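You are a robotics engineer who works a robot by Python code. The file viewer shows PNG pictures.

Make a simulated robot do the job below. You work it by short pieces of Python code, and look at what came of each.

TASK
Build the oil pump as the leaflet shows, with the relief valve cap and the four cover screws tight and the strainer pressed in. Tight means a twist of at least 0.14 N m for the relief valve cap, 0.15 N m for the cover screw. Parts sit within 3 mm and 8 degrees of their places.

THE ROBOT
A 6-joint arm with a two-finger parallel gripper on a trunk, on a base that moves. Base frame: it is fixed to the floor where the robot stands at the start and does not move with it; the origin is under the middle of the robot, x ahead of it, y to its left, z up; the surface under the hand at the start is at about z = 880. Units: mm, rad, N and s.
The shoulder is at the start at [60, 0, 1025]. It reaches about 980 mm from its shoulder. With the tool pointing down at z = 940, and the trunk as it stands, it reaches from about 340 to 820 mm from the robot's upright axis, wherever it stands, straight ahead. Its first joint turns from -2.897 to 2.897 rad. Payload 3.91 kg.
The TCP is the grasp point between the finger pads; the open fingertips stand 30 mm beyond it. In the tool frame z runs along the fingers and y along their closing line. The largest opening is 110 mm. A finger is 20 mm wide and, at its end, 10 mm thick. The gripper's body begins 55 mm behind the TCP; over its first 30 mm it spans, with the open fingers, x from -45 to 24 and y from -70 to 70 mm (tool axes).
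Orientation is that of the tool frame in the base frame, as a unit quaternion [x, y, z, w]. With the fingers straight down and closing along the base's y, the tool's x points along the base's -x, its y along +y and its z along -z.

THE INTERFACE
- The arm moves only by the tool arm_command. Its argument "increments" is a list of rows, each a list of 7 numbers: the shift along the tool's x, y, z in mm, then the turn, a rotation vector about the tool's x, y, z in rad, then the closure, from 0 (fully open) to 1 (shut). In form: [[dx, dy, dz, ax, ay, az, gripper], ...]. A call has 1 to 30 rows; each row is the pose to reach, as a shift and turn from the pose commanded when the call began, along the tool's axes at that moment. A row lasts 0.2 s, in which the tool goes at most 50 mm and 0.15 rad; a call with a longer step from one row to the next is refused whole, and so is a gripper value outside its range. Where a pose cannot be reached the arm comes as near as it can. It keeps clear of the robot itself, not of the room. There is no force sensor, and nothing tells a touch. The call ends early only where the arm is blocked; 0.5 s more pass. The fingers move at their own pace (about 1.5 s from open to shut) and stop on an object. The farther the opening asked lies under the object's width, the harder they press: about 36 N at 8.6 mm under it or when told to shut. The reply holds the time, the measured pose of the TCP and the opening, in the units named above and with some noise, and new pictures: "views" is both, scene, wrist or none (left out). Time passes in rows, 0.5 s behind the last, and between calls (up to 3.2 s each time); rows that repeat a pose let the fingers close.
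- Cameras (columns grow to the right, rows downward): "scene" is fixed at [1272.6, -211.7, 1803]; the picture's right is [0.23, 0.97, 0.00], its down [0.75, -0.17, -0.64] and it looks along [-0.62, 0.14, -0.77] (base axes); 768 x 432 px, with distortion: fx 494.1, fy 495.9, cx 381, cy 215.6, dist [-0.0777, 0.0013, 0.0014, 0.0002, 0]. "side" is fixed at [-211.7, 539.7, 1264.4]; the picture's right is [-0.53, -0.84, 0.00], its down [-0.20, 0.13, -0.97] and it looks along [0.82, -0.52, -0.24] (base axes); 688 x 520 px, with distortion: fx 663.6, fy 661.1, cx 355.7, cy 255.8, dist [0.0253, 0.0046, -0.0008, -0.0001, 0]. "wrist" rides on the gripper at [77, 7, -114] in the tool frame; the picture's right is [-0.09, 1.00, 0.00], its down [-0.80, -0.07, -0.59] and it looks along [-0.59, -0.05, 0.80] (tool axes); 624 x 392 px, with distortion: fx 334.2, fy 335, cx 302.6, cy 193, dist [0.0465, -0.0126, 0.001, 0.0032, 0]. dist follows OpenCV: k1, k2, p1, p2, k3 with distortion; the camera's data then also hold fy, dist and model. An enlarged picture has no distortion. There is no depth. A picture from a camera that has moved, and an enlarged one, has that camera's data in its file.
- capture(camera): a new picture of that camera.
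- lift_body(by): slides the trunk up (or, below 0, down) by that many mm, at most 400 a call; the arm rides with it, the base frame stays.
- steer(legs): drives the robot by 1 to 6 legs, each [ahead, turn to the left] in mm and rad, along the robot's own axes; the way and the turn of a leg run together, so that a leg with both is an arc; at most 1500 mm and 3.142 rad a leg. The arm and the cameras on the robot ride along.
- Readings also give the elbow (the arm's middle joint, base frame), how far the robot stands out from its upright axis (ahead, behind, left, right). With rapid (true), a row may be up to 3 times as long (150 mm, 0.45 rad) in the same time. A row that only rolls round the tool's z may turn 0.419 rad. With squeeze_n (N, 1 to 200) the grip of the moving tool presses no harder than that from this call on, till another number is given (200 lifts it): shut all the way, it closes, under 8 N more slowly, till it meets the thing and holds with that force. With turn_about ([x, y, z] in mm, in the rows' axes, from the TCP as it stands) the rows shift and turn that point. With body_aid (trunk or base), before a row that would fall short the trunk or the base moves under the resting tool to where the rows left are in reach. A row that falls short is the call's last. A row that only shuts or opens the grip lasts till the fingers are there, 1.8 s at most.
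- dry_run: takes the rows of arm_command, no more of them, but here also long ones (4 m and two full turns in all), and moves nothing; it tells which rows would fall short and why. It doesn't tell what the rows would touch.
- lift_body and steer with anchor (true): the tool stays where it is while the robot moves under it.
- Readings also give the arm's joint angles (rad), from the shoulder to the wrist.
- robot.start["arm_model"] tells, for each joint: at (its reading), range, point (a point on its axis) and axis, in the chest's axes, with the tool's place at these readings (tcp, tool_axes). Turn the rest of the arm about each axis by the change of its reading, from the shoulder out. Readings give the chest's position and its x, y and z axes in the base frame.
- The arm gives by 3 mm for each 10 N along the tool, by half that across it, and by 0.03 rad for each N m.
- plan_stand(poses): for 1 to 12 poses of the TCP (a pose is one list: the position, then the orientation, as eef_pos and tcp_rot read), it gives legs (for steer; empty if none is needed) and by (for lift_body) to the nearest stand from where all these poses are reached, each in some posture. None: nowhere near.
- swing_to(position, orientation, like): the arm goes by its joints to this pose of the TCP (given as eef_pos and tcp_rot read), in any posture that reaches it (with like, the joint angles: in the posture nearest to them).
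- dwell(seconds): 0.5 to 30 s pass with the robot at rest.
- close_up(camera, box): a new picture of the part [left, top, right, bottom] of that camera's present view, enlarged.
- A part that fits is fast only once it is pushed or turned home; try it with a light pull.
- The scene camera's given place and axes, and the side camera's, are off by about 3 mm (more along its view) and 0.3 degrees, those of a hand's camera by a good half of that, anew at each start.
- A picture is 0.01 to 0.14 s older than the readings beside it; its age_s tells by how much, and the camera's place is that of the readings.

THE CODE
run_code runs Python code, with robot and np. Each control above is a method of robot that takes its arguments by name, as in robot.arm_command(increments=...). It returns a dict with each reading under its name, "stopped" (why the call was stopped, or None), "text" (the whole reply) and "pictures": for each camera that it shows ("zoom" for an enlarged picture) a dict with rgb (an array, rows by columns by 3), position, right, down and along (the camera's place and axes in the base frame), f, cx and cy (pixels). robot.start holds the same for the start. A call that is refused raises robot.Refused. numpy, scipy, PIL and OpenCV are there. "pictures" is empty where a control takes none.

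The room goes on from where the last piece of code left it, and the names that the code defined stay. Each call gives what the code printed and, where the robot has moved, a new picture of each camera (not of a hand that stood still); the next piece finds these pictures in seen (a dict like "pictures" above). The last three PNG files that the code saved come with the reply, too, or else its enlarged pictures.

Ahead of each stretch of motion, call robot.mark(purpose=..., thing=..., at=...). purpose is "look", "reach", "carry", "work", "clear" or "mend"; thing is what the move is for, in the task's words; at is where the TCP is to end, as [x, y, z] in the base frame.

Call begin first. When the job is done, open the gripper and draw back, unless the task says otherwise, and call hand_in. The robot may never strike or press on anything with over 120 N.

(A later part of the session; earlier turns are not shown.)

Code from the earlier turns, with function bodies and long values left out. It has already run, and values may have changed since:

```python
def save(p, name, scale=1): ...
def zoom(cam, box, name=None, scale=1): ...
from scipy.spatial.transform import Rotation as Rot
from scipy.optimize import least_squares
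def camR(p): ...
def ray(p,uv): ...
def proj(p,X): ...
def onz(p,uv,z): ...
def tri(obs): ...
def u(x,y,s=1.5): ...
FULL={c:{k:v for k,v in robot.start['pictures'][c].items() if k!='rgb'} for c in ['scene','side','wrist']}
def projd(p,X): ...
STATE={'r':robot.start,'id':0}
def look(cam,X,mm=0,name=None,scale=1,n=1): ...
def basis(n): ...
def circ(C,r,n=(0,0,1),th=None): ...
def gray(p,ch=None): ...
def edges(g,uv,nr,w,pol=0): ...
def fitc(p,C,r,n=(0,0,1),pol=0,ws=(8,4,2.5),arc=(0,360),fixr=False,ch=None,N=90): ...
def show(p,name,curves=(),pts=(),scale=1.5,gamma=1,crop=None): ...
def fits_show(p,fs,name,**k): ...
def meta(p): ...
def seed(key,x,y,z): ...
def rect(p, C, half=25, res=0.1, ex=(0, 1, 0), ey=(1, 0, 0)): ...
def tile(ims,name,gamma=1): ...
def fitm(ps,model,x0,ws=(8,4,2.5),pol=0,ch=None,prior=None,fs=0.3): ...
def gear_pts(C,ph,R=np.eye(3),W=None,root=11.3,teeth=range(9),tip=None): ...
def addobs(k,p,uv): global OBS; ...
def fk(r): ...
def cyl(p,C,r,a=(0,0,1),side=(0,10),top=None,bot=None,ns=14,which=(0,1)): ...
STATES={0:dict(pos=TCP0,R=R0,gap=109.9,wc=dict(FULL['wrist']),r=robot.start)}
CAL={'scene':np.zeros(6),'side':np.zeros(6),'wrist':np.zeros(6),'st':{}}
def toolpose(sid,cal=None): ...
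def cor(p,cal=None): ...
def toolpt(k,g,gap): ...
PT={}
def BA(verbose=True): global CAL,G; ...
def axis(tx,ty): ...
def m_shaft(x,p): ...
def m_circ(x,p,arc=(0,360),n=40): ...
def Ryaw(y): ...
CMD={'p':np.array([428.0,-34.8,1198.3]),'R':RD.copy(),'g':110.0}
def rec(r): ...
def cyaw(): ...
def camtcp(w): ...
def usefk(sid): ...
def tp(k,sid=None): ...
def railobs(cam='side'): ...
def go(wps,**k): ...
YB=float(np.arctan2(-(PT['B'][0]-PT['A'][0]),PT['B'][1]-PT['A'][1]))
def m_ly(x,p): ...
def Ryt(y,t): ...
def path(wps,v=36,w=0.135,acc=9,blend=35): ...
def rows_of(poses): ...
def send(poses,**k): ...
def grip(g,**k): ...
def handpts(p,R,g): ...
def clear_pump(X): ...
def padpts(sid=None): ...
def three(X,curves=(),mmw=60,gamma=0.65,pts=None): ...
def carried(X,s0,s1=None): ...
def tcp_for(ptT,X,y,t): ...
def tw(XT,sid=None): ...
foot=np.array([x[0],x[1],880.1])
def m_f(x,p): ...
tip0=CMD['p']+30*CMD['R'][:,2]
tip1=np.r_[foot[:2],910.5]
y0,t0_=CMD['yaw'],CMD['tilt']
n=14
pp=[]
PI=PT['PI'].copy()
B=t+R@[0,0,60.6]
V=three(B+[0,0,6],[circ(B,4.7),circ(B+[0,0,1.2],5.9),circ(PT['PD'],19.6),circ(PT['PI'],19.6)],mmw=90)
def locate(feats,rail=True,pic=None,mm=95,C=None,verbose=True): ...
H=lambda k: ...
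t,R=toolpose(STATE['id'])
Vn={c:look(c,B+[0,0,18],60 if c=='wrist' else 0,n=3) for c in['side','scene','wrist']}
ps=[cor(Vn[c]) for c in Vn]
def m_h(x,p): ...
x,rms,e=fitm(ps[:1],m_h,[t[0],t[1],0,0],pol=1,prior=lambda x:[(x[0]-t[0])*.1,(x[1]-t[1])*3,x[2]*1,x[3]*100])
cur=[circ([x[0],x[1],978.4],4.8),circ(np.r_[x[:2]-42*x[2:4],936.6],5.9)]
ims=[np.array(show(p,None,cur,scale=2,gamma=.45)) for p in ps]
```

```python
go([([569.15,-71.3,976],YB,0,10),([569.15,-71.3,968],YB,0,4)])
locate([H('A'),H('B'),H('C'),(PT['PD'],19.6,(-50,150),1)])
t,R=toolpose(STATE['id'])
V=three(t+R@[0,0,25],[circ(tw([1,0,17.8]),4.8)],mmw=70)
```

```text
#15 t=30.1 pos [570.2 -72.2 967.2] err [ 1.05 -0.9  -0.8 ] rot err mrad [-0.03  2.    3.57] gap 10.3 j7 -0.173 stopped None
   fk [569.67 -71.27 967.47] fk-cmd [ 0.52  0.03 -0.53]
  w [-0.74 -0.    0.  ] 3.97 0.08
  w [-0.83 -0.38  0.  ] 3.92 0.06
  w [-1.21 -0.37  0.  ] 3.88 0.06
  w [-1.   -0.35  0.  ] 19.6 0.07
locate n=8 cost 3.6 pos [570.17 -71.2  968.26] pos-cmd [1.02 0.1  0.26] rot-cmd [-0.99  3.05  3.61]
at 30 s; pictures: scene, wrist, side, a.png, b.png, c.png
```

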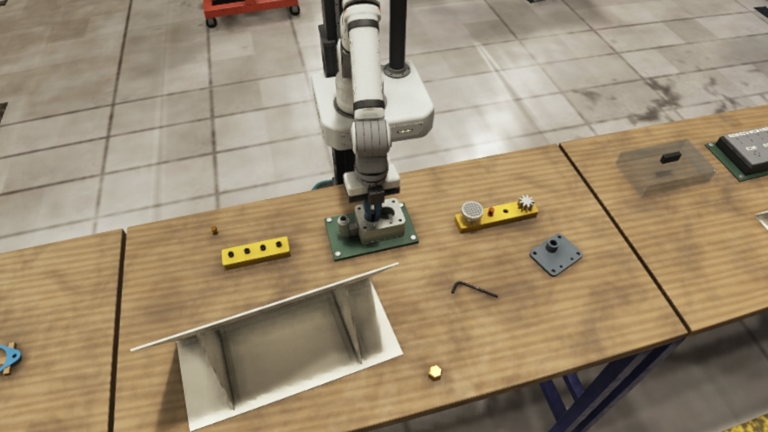

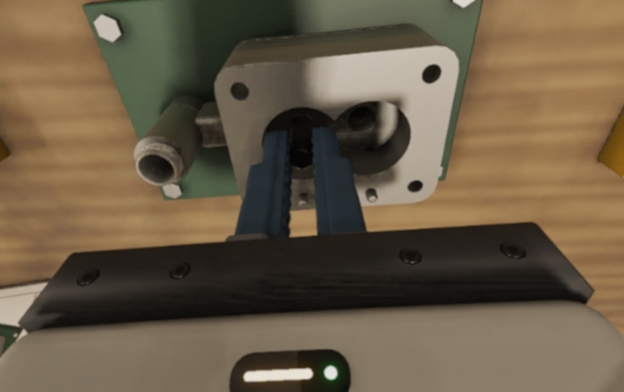

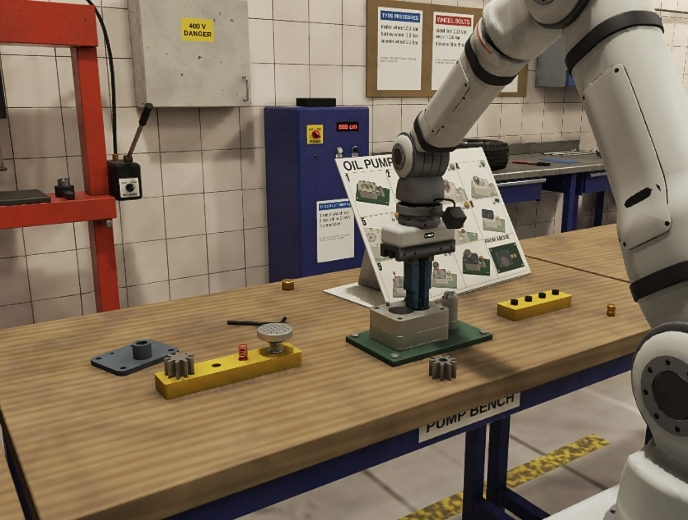

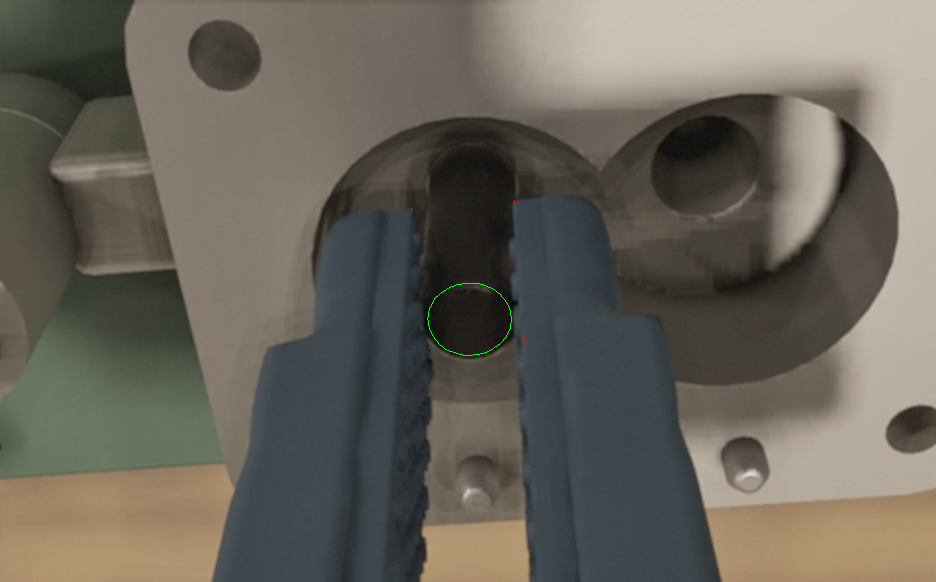

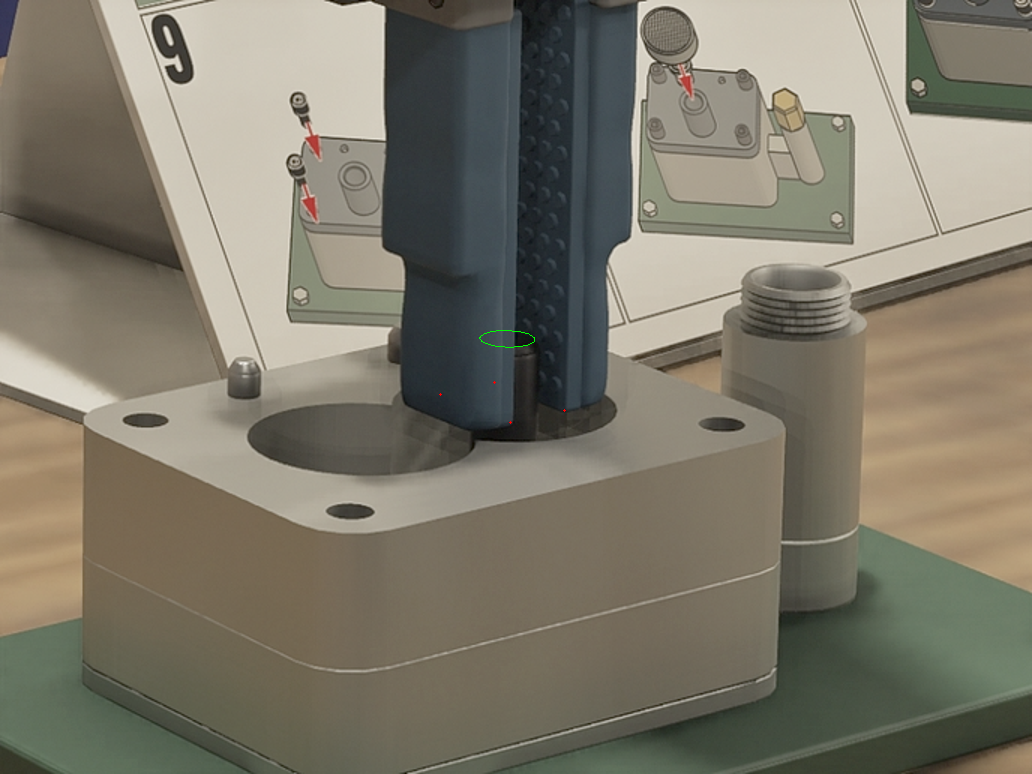

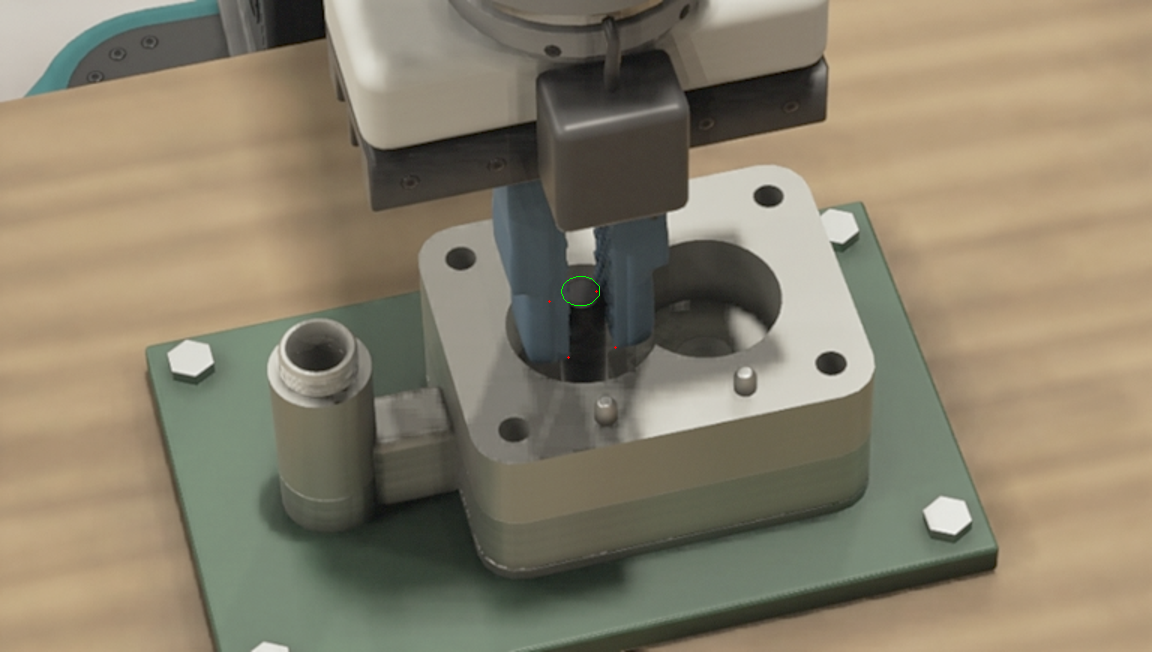

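```python
go([([568.5,-71.2,954.0],YB,0,4)])
locate([H('A'),H('B'),H('C'),(PT['PD'],19.6,(-50,150),1)])
V=three(tw([0,0,20]),[circ(tw([1,0,17.8]),4.8)],mmw=70,gamma=0.5)
```

```text
#16 t=31.2 pos [569.7 -70.4 954.6] err [1.2 0.8 0.6] rot err mrad [-3.97 -2.06  1.57] gap 10.3 j7 -0.171 stopped None
   fk [569.49 -71.22 955.04] fk-cmd [ 0.99 -0.02  1.04]
  w [ 0.17 -0.27  0.  ] 3.99 0.07
  w [ 0.22 -0.18  0.  ] 3.94 0.06
  w [ 0.29 -0.2   0.  ] 3.92 0.07
  w [ 0.24 -0.18  0.  ] 19.6 0.07
locate n=8 cost 1.4 pos [569.32 -70.99 954.99] pos-cmd [0.82 0.21 0.99] rot-cmd [-2.81 -1.24  2.87]
at 31 s; pictures: scene, wrist, side, a.png, b.png, c.png
```

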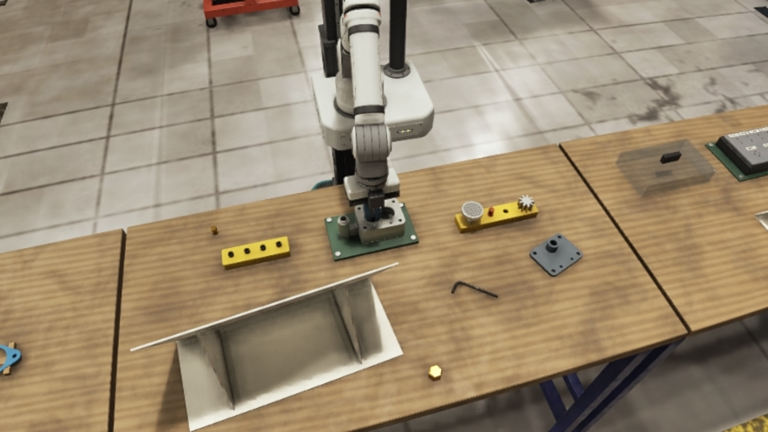

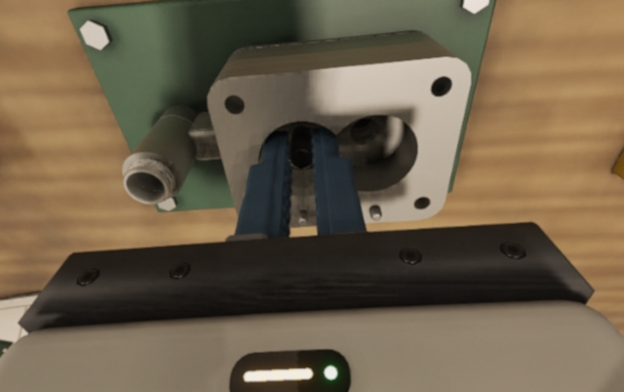

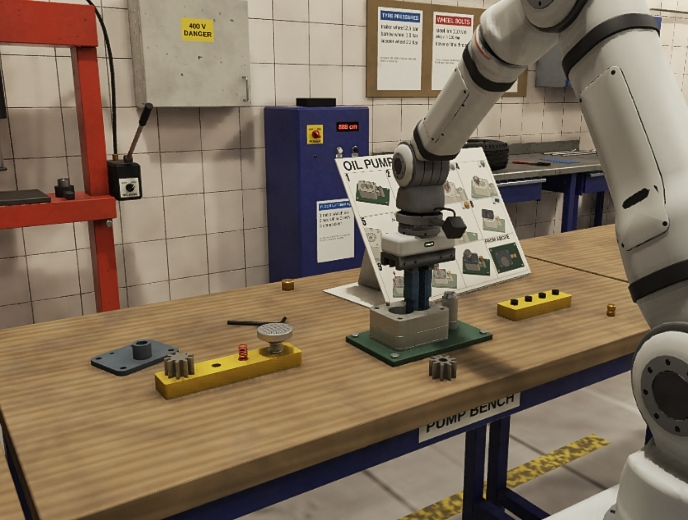

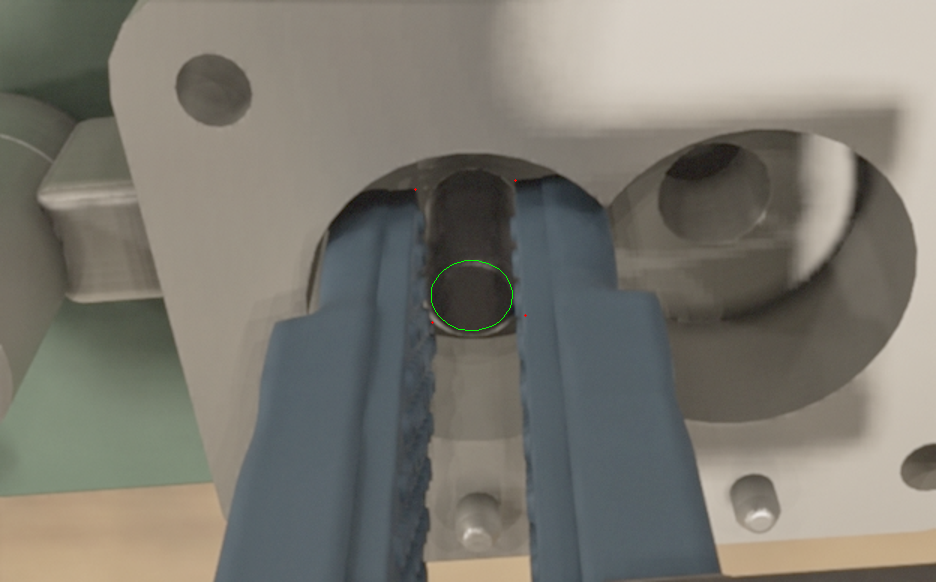

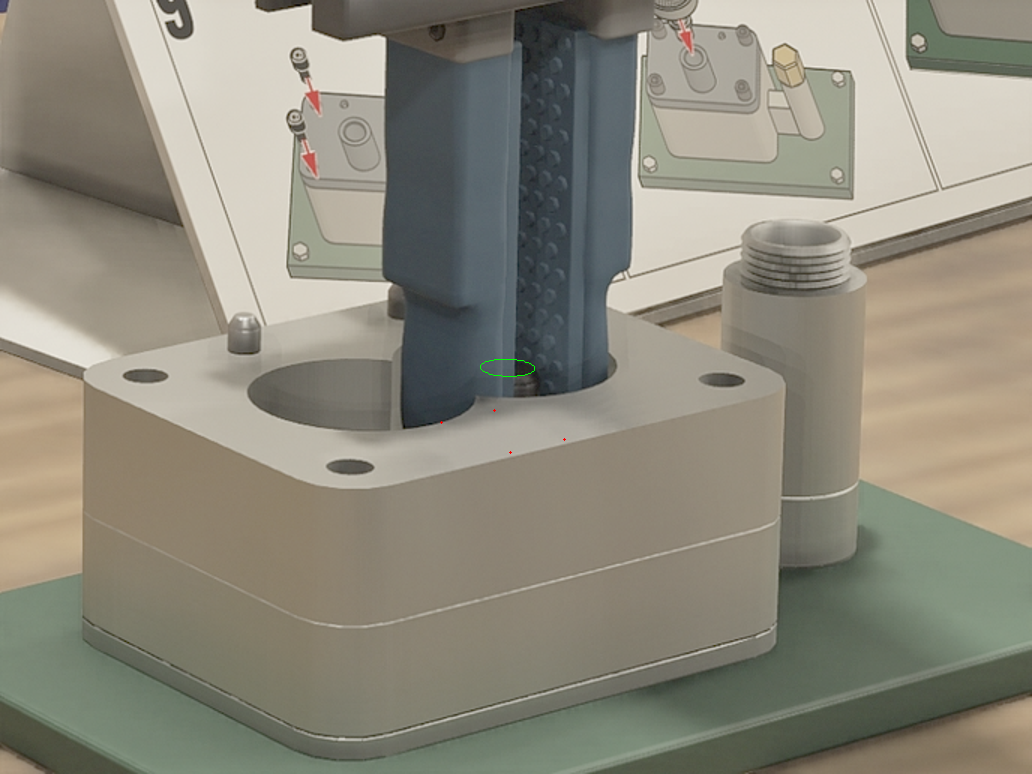

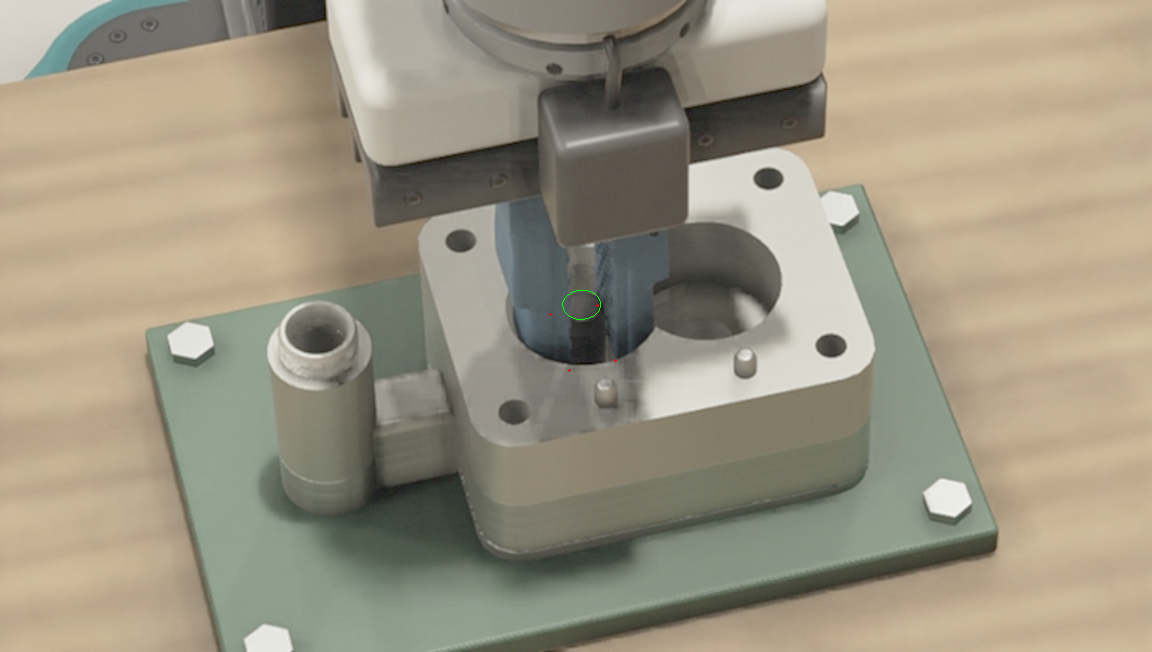

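```python
robot.mark(purpose='clear',thing='idler shaft',at=[569.2,-70.9,990])
send([(np.array([569.0,-70.9,954.8]),CMD['R'],14.2,YB,0.)]*2)
ID=PT['idler'].copy(); YI=np.radians(5.05); yv=np.array([-np.sin(YI),np.cos(YI),0])
GI=ID+0.48*yv+[0,0,30-9]; print(GI)
if STATE['r']['finger_gap']>12.8:
    robot.mark(purpose='reach',thing='idler gear',at=[float(v) for v in GI])
    go([([569.0,-70.9,972],YB,14.2,8),([567,-70,1000],YB,20,20),([480,-36,995],YI,50),(GI+[0,0,45],YI,50),(GI+[0,0,14],YI,50,14)],blend=25)
    V=three(ID,mmw=70,pts=gear_pts(ID,np.radians(95.05))[0])
```

```text
#17 t=31.8 pos [569.6 -70.5 954.2] err [ 0.6  0.4 -0.6] rot err mrad [-1.97 -2.03  1.57] gap 14.1 j7 -0.171 stopped None
[445.57 -21.34 924.82]
#18 t=34.5 pos [446.9 -22.4 937.2] err [ 1.33 -1.06 -1.62] rot err mrad [-4.08  1.82 -4.1 ] gap 50.2 j7 -0.133 stopped None
   fk [446.05 -21.56 938.37] fk-cmd [ 0.48 -0.22 -0.45]
at 35 s; pictures: scene, wrist, side, a.png, b.png, c.png
```

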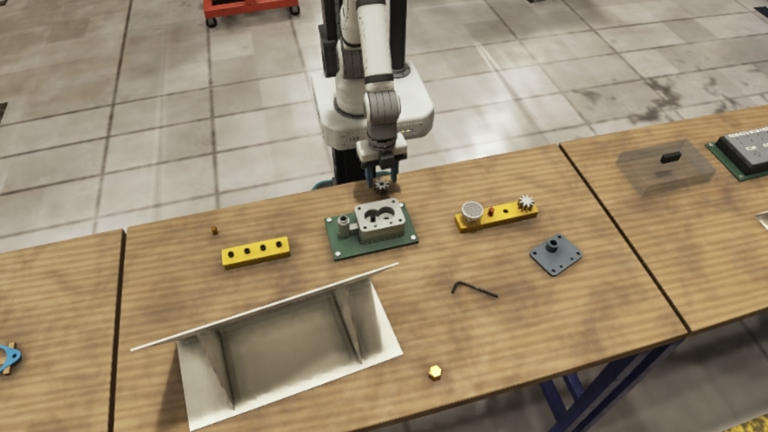

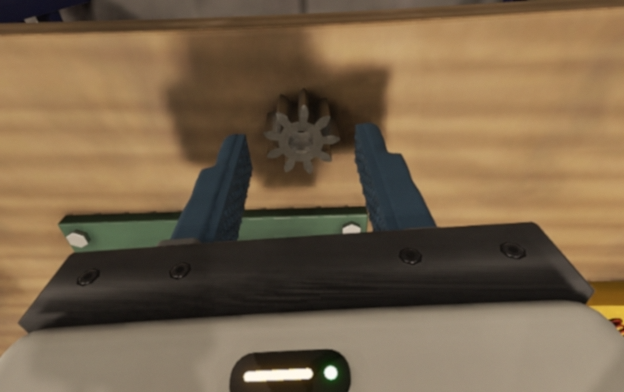

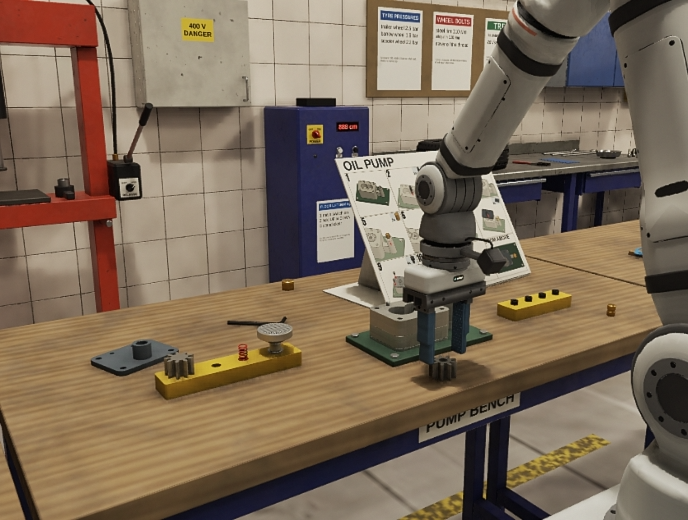

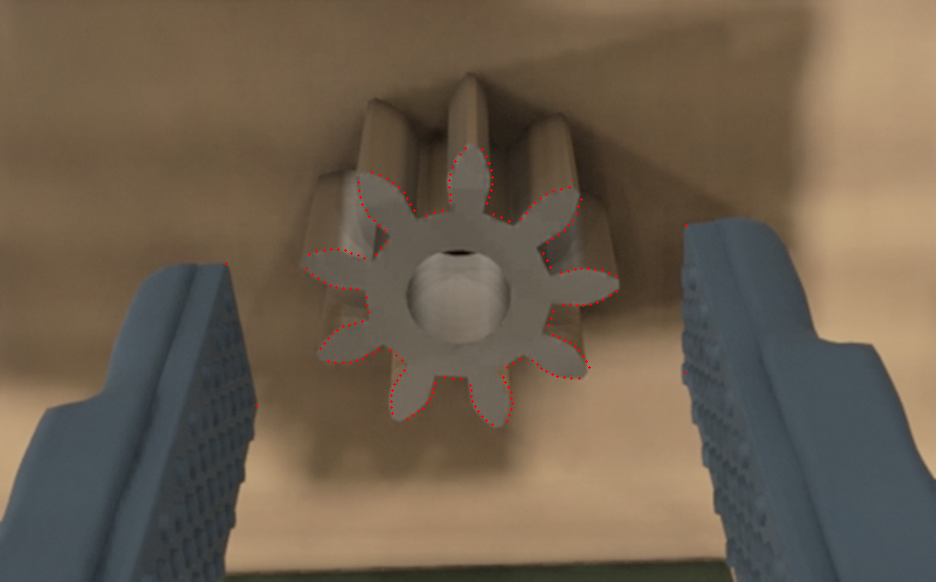

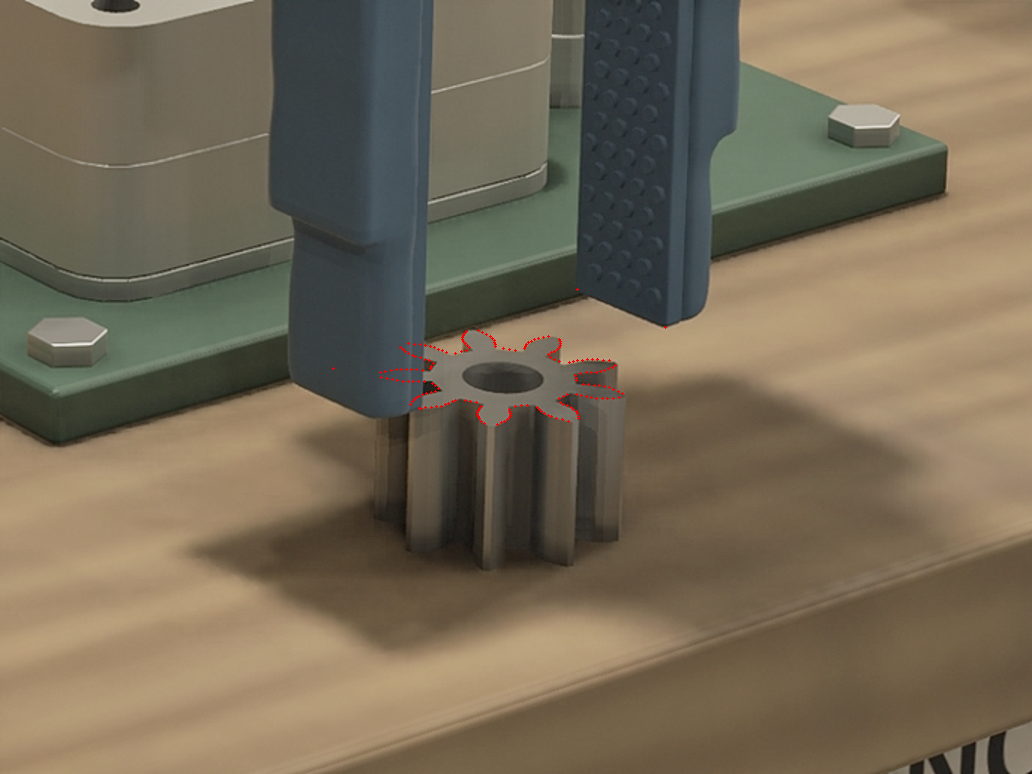

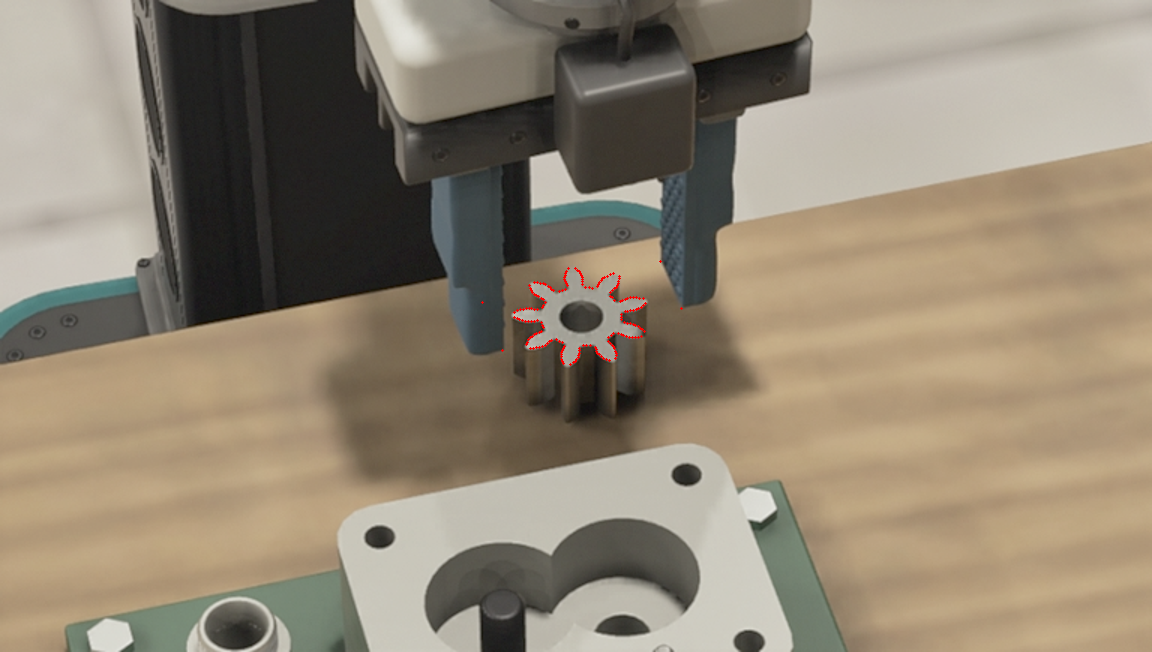

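```python
pa=[look(c,[569,-71,935],n=3) for c in('side','scene')]; ps=[cor(p) for p in pa]
def m_s(x,p): 
    return cyl(p,x[:3],5.9,side=(2,4) if p['cam']=='side' else (10,22),top=(0,4.8) if p['cam']=='side' else (0.4,5.3),ns=6)
x,rms,e=fitm(ps,m_s,[569.3,-71,937.1],pol=1,ws=(4,3,2)); print('shaft top',x,rms); SHT=x.copy()
tile([np.array(show(p,None,pts=proj(p,m_s(x,p)[0]),scale=2,gamma=.6))[300:650,450:1000] for p in ps],'d.png')
go([(GI+[-0.4,0.2,0.2],YI,48,8)])
grip(0); SG=STATE['id']
locate([])
t,R=toolpose(SG); cT=(ID-t)@R; print('gear centre in tool',cT)
robot.mark(purpose='carry',thing='idler gear',at=[569.3,-70.5,969])
go([(np.r_[CMD['p'][:2]+[3,-1],1003],YI,0,26),([PI[0]-2,PI[1]+1,1003],YB,0,26),([PI[0]-0.4,PI[1]+0.3,986],YB,0,10)],blend=25)
locate([H('A'),H('B'),H('C'),(PT['PD'],19.6,(-10,170),1)])
Cg=tw(cT); print(Cg)
V=three(Cg-[0,0,15],[circ(PT['PI'],19.6)],mmw=75,pts=np.r_[gear_pts(Cg,YB+np.pi/2)[0],gear_pts(Cg-[0,0,23.8],YB+np.pi/2)[0][::3]])
```

```text
shaft top [568.93 -70.85 936.65] 0.157817401191951
#19 t=35.7 pos [445.3 -21.7 925.3] err [ 0.13 -0.56  0.28] rot err mrad [-4.08  1.82 -4.1 ] gap 47.8 j7 -0.133 stopped None
   fk [445.   -21.47 924.01] fk-cmd [-0.17 -0.33 -1.01]
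#20 t=36.5 pos [445.9 -22.2 924.1] err [ 0.73 -1.06 -0.92] rot err mrad [-4.08  1.82 -4.1 ] gap 36.8 j7 -0.133 stopped None
locate n=4 cost 1.0 pos [445.94 -21.32 925.47] pos-cmd [ 0.77 -0.18  0.45] rot-cmd [-2.79  1.59 -4.67]
gear centre in tool [ 0.33 -0.41 21.65]
#21 t=39.4 pos [569.8 -71.1 986.5] err [ 0.9 -0.4  0.5] rot err mrad [-2.03  1.97  3.57] gap 36.8 j7 -0.171 stopped None
   fk [569.81 -71.14 985.92] fk-cmd [ 0.92 -0.44 -0.08]
  w [-0.45 -0.64  0.  ] 3.99 0.09
  w [-0.35 -0.71  0.  ] 3.93 0.06
  w [-0.43 -0.79  0.  ] 3.91 0.05
  w [-0.42 -0.75  0.  ] 19.6 0.07
locate n=8 cost 1.7 pos [570.18 -70.44 986.13] pos-cmd [1.28 0.26 0.13] rot-cmd [-1.28  2.83  2.64]
[569.81 -70.89 964.48]
at 39 s; pictures: scene, wrist, side, a.png, b.png, c.png
```

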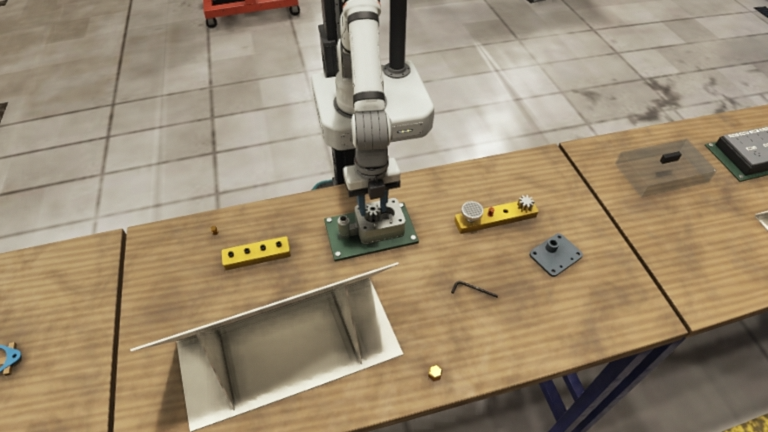

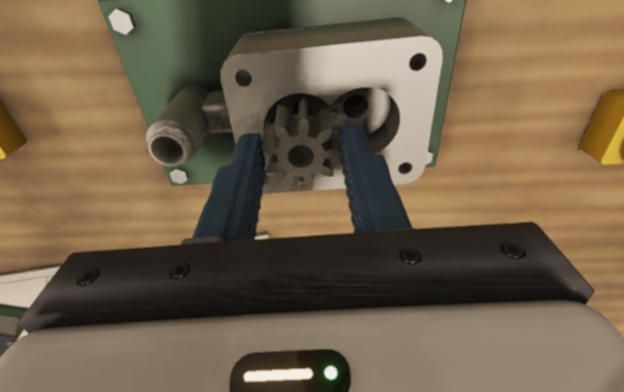

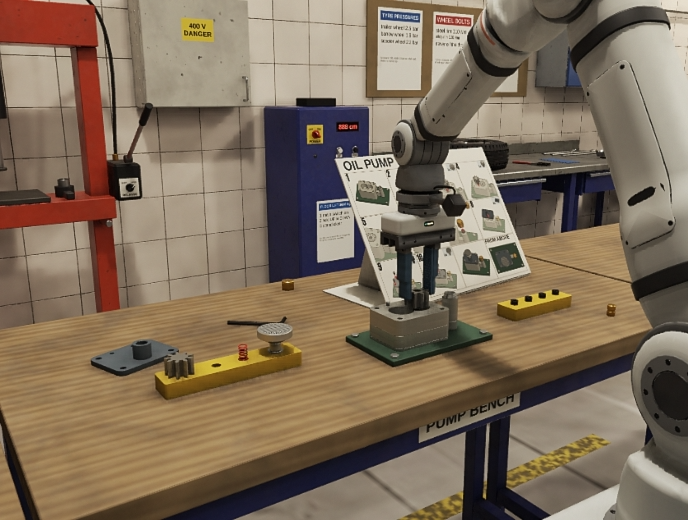

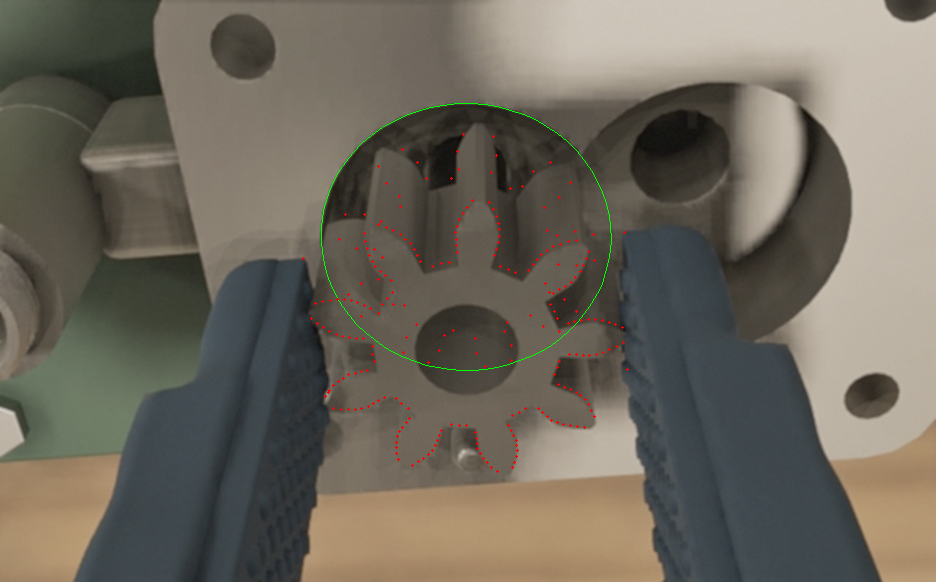

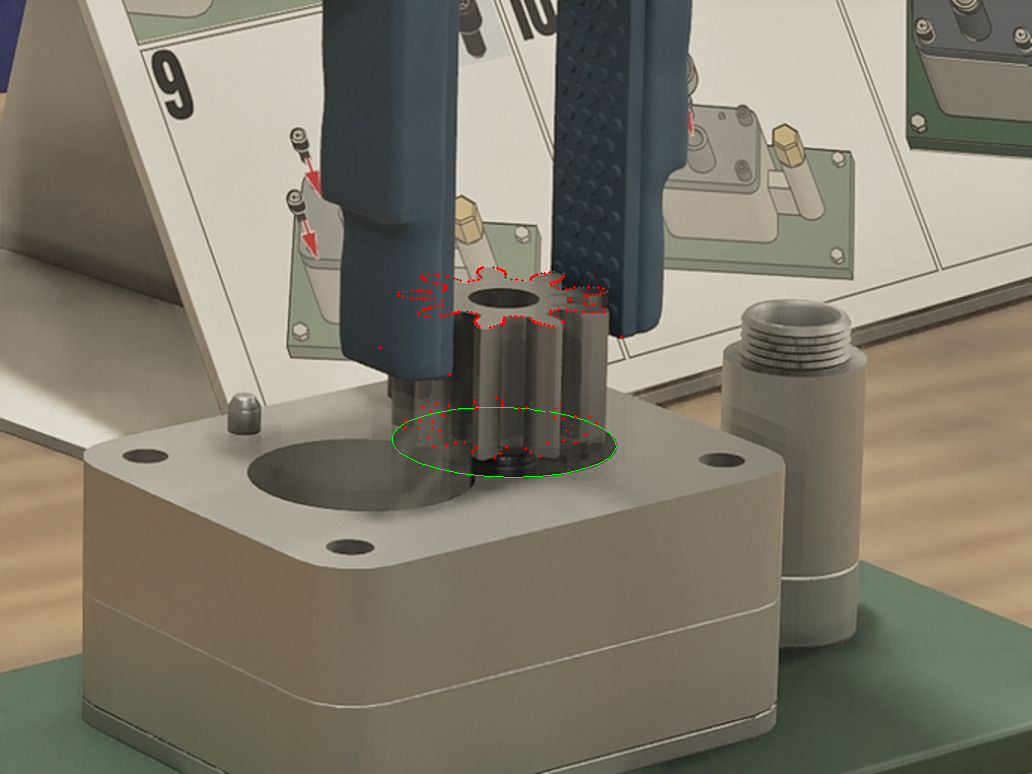

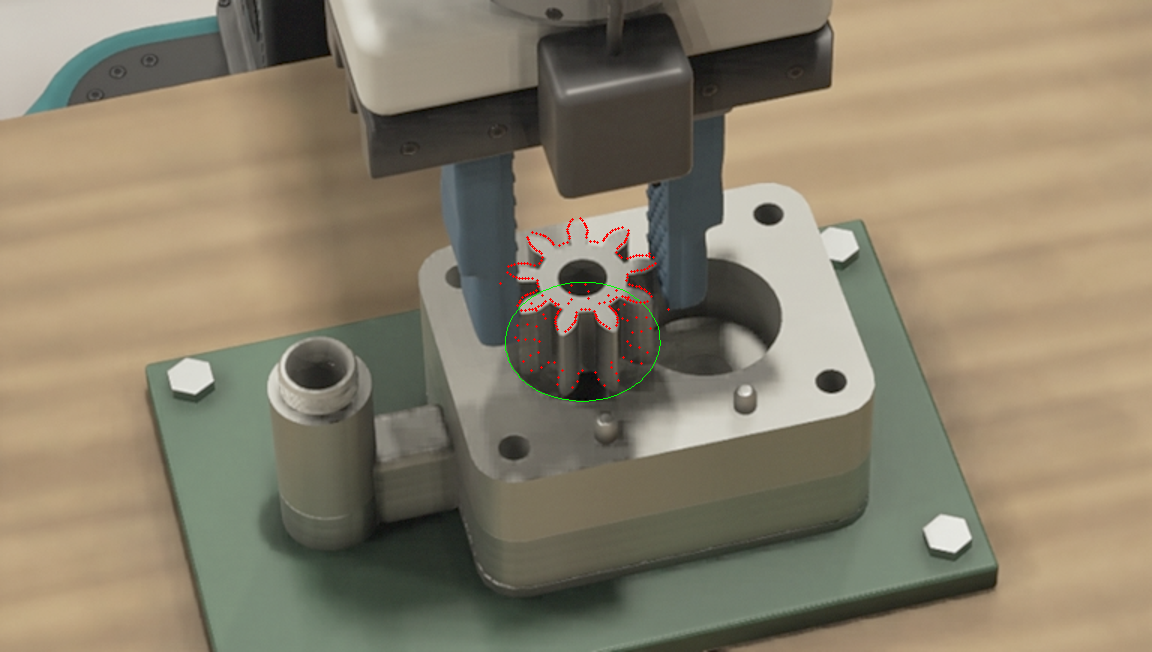

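```python
def Rtilt(a,b): return Rot.from_rotvec([-b,a,0]).as_matrix()   # axis leans (a,b)
def fit_gear(V,Cg,ph,bore=True,tsel=None):
    ps=[cor(V[c]) for c in V]
    def m(x,p):
        R=Rtilt(x[4],x[5]); X,N,T=gear_pts(x[:3],x[3],R,root=11.1,teeth=(tsel or {}).get(p['cam'],range(9)))
        if bore:
            th=np.linspace(0,2*np.pi,60,endpoint=False); E=np.stack([np.cos(th),np.sin(th),0*th],1)@R.T
            X=np.r_[X,x[:3]+6.15*E];N=np.r_[N,-E];T=np.r_[T,np.cross(R[:,2],E)]
        return X,N,T
    x,rms,e=fitm(ps,m,list(Cg)+[ph,0,0],ws=(4,3,2)); a=Rtilt(x[4],x[5])[:,2]
    print('top',x[:3],'phase',np.degrees(x[3]).round(2),'lean mrad',x[4:]*1e3,'bottom',x[:3]-23.8*a,'rms',round(rms,2)); return x,a
x,a=fit_gear(V,Cg,YB+np.pi/2,tsel={'side':[2,3,4,5,6]}); print('pocket',PI)
```

```text
top [570.44 -70.99 964.2 ] phase 92.25 lean mrad [ 1.62 -1.19] bottom [570.4  -70.96 940.4 ] rms 0.17
pocket [569.3  -71.   938.11]
at 39 s; pictures: none, as the robot has not moved
```

```python
ob=[]
for c in V:
    q=cor(V[c]); f=fitc(q,x[:3],6.15,pol=1,ws=(4,3,2)); print(c,f['C'],round(f['r'],2),round(f['rms'],2)); ob.append((q,f['uv']))
    for k in 'ABCD':
        uv=proj(q,PT[k])
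        if 15<uv[0]<600 and 15<uv[1]<370 and not(c=='scene' and k=='A') and not (c!='scene' and k=='D'):
            g=fitc(q,PT[k],3.95,pol=1,ws=(4,3,2)); print('    ',k,g['C']-PT[k],round(g['rms'],2))
print(tri(ob)); print(tri(ob[:2]),tri(ob[1:]),tri(ob[::2]))
```

```text
wrist [570.44 -70.99 964.2 ] 6.22 0.07
     A [ 0.02 -0.02  0.  ] 0.11
     C [ 0.05 -0.    0.  ] 0.06
side [570.48 -71.04 964.2 ] 6.18 0.05
     A [0.   0.03 0.  ] 0.04
     B [ 0.08 -0.09  0.  ] 0.04
     C [ 0.06 -0.09  0.  ] 0.05
scene [570.45 -70.99 964.2 ] 6.13 0.04
     B [-0.03  0.04  0.  ] 0.05
     C [-0.03  0.02  0.  ] 0.06
     D [-0.03 -0.05  0.  ] 0.08
(array([570.43, -71.01, 964.24]), array([0.02, 0.09, 0.08]))
(array([570.35, -71.01, 964.32]), array([0.03, 0.03])) (array([570.45, -71.03, 964.25]), array([0.09, 0.09])) (array([570.46, -70.97, 964.18]), array([0.02, 0.02]))
at 39 s; pictures: none, as the robot has not moved
```

```python
def bore_c(C,r=6.15,cams=('side','scene'),pol=1):
    ob=[]
    for c in cams:
        q=cor(look(c,C)); f=fitc(q,C,r,pol=pol,ws=(7,4,2)); ob.append((q,f['uv']))
    X,res=tri(ob); print('centre',X,res); return X
p0=CMD['p'].copy(); c0=x[:3].copy()
go([(p0+[-1.25,0,-1.3],YB,0,2)])
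c1=bore_c(c0+[-1.2,0,-1.3])
```

```text
#22 t=39.8 pos [567.4 -72.7 983.9] err [-0.25 -2.   -0.8 ] rot err mrad [-2.03  1.97  3.57] gap 36.8 j7 -0.173 stopped None
   fk [568.21 -70.92 984.37] fk-cmd [ 0.56 -0.22 -0.33]
centre [568.43 -71.52 962.76] [0.15 0.15]
at 40 s; pictures: scene, wrist, side, 255_zoom.png, 256_zoom.png
```

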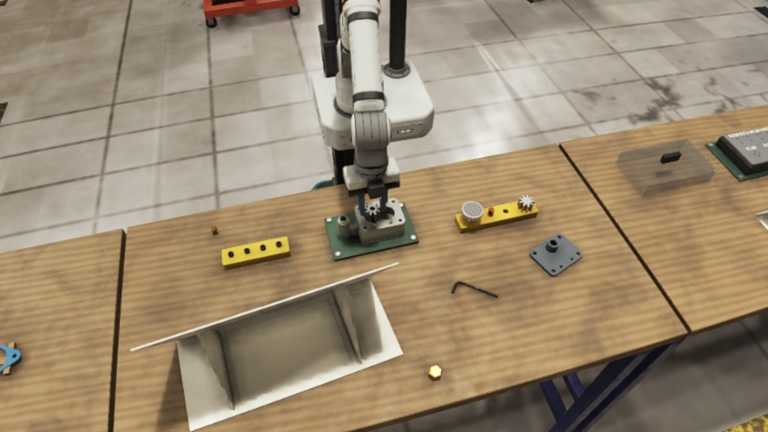

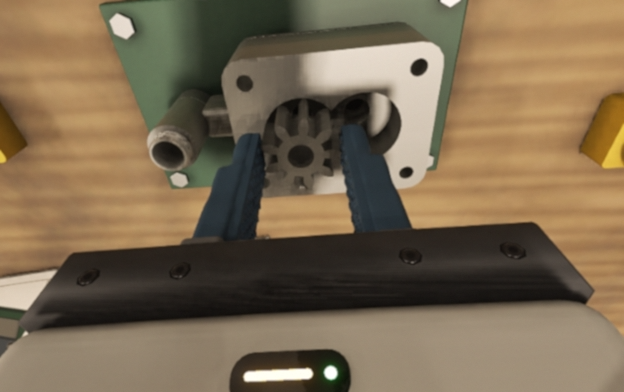

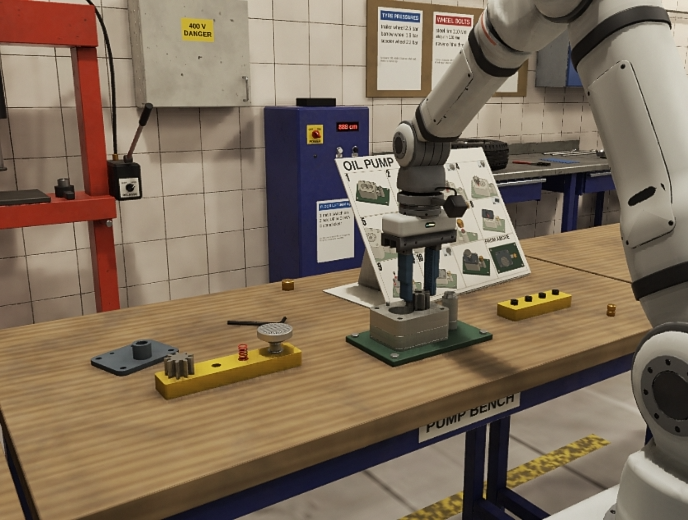

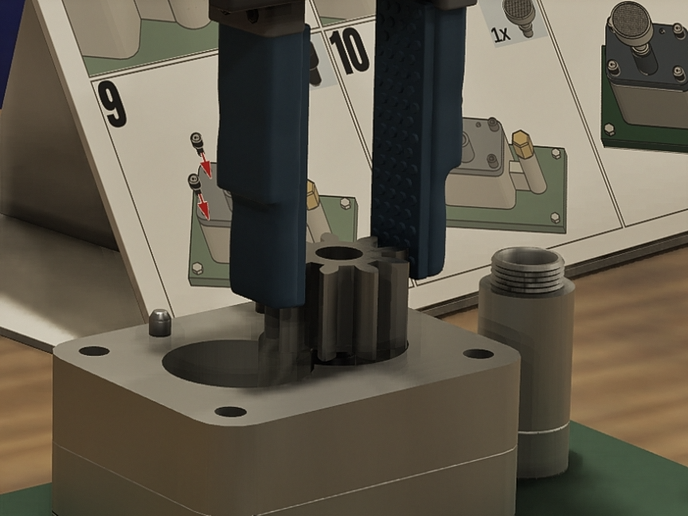

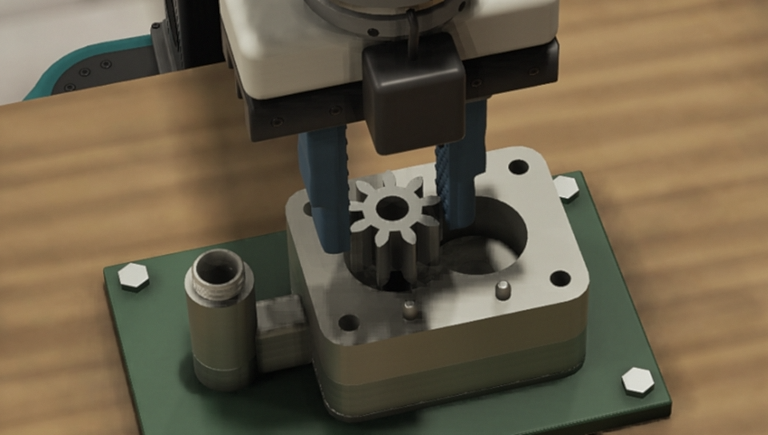

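```python
p0=CMD['p'].copy()
send([(p0+[0.65,0.45,-0.4],CMD['R'],0,YB,0.),(p0+[0.65,0.45,-2],CMD['R'],0,YB,0.),(p0+[0.65,0.45,-4.2],CMD['R'],0,YB,0.)])
c2=bore_c(c1+[0.7,0.5,-3]); print('expected z',c1[2]-4.2)
```

```text
#23 t=40.7 pos [570.6 -70.6 978.3] err [ 2.3  -0.35 -2.2 ] rot err mrad [-2.06  3.97  3.57] gap 36.8 j7 -0.171 stopped None
centre [569.22 -70.67 958.83] [0.13 0.13]
expected z 958.5623169656442
at 41 s; pictures: scene, wrist, side, 259_zoom.png, 260_zoom.png
```

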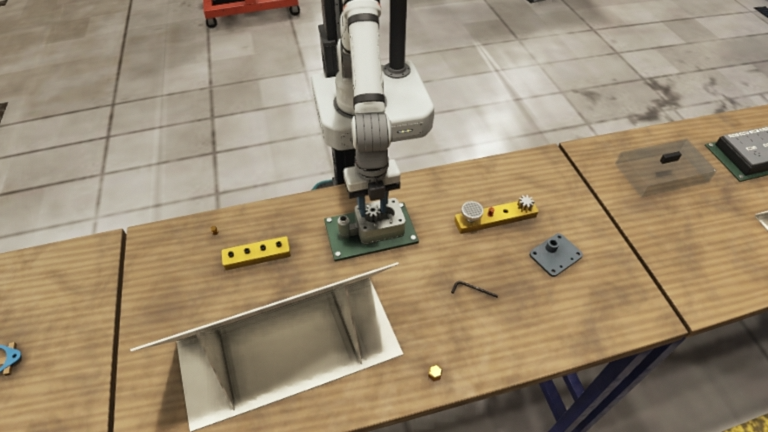

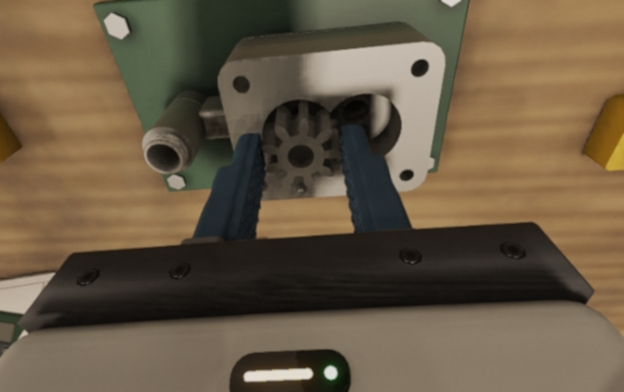

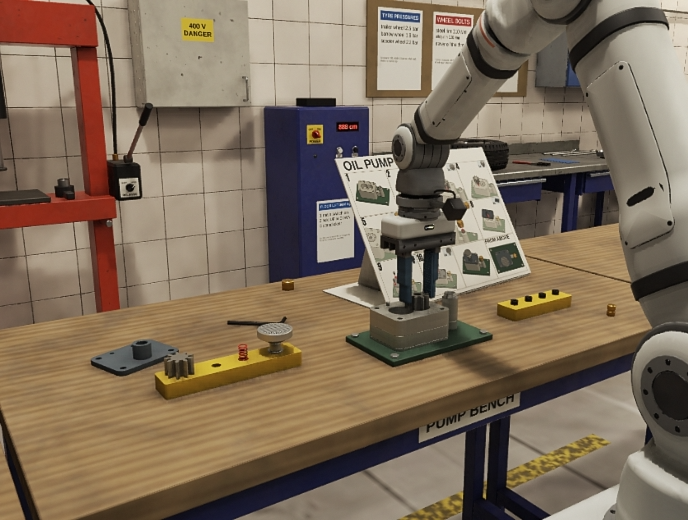

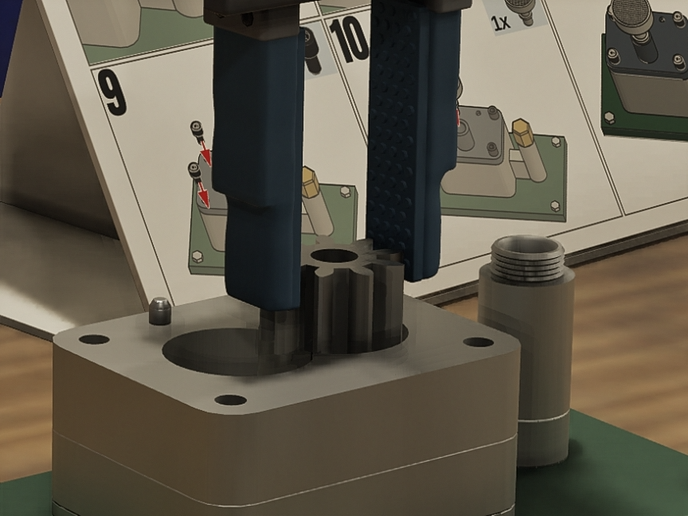

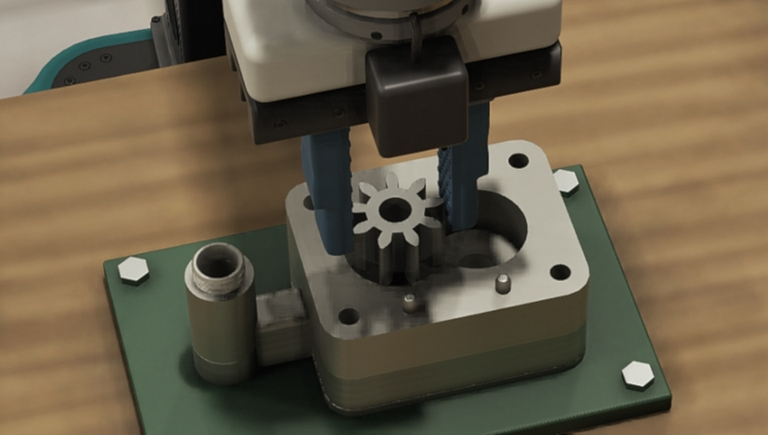

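```python
go([(np.r_[CMD['p'][:2]+[0,-0.15],968.9],YB,0,4)])
c3=bore_c(c2+[0,0,-11.5],cams=('side','scene'))
if abs(c3[2]-(c2[2]-11.6))<1.2:
    robot.mark(purpose='clear',thing='idler gear',at=[float(v) for v in CMD['p']])
    grip(48)
    V=three([569.3,-71,938],[circ(PT['PI'],19.6)],mmw=75,pts=gear_pts(np.array([569.3,-71,937.5]),YB+np.pi/2)[0])
```

```text
#24 t=41.9 pos [568.3 -70.1 969. ] err [0.  0.3 0.1] rot err mrad [-2.03  1.97  3.57] gap 36.8 j7 -0.171 stopped None
   fk [568.51 -69.92 968.47] fk-cmd [ 0.22  0.48 -0.43]
centre [568.91 -70.56 947.12] [0.07 0.07]
#25 t=42.7 pos [568.5 -70.1 968.9] err [0.2 0.3 0. ] rot err mrad [-2.03  1.97  3.57] gap 47.8 j7 -0.171 stopped None
at 43 s; pictures: scene, wrist, side, a.png, b.png, c.png
```

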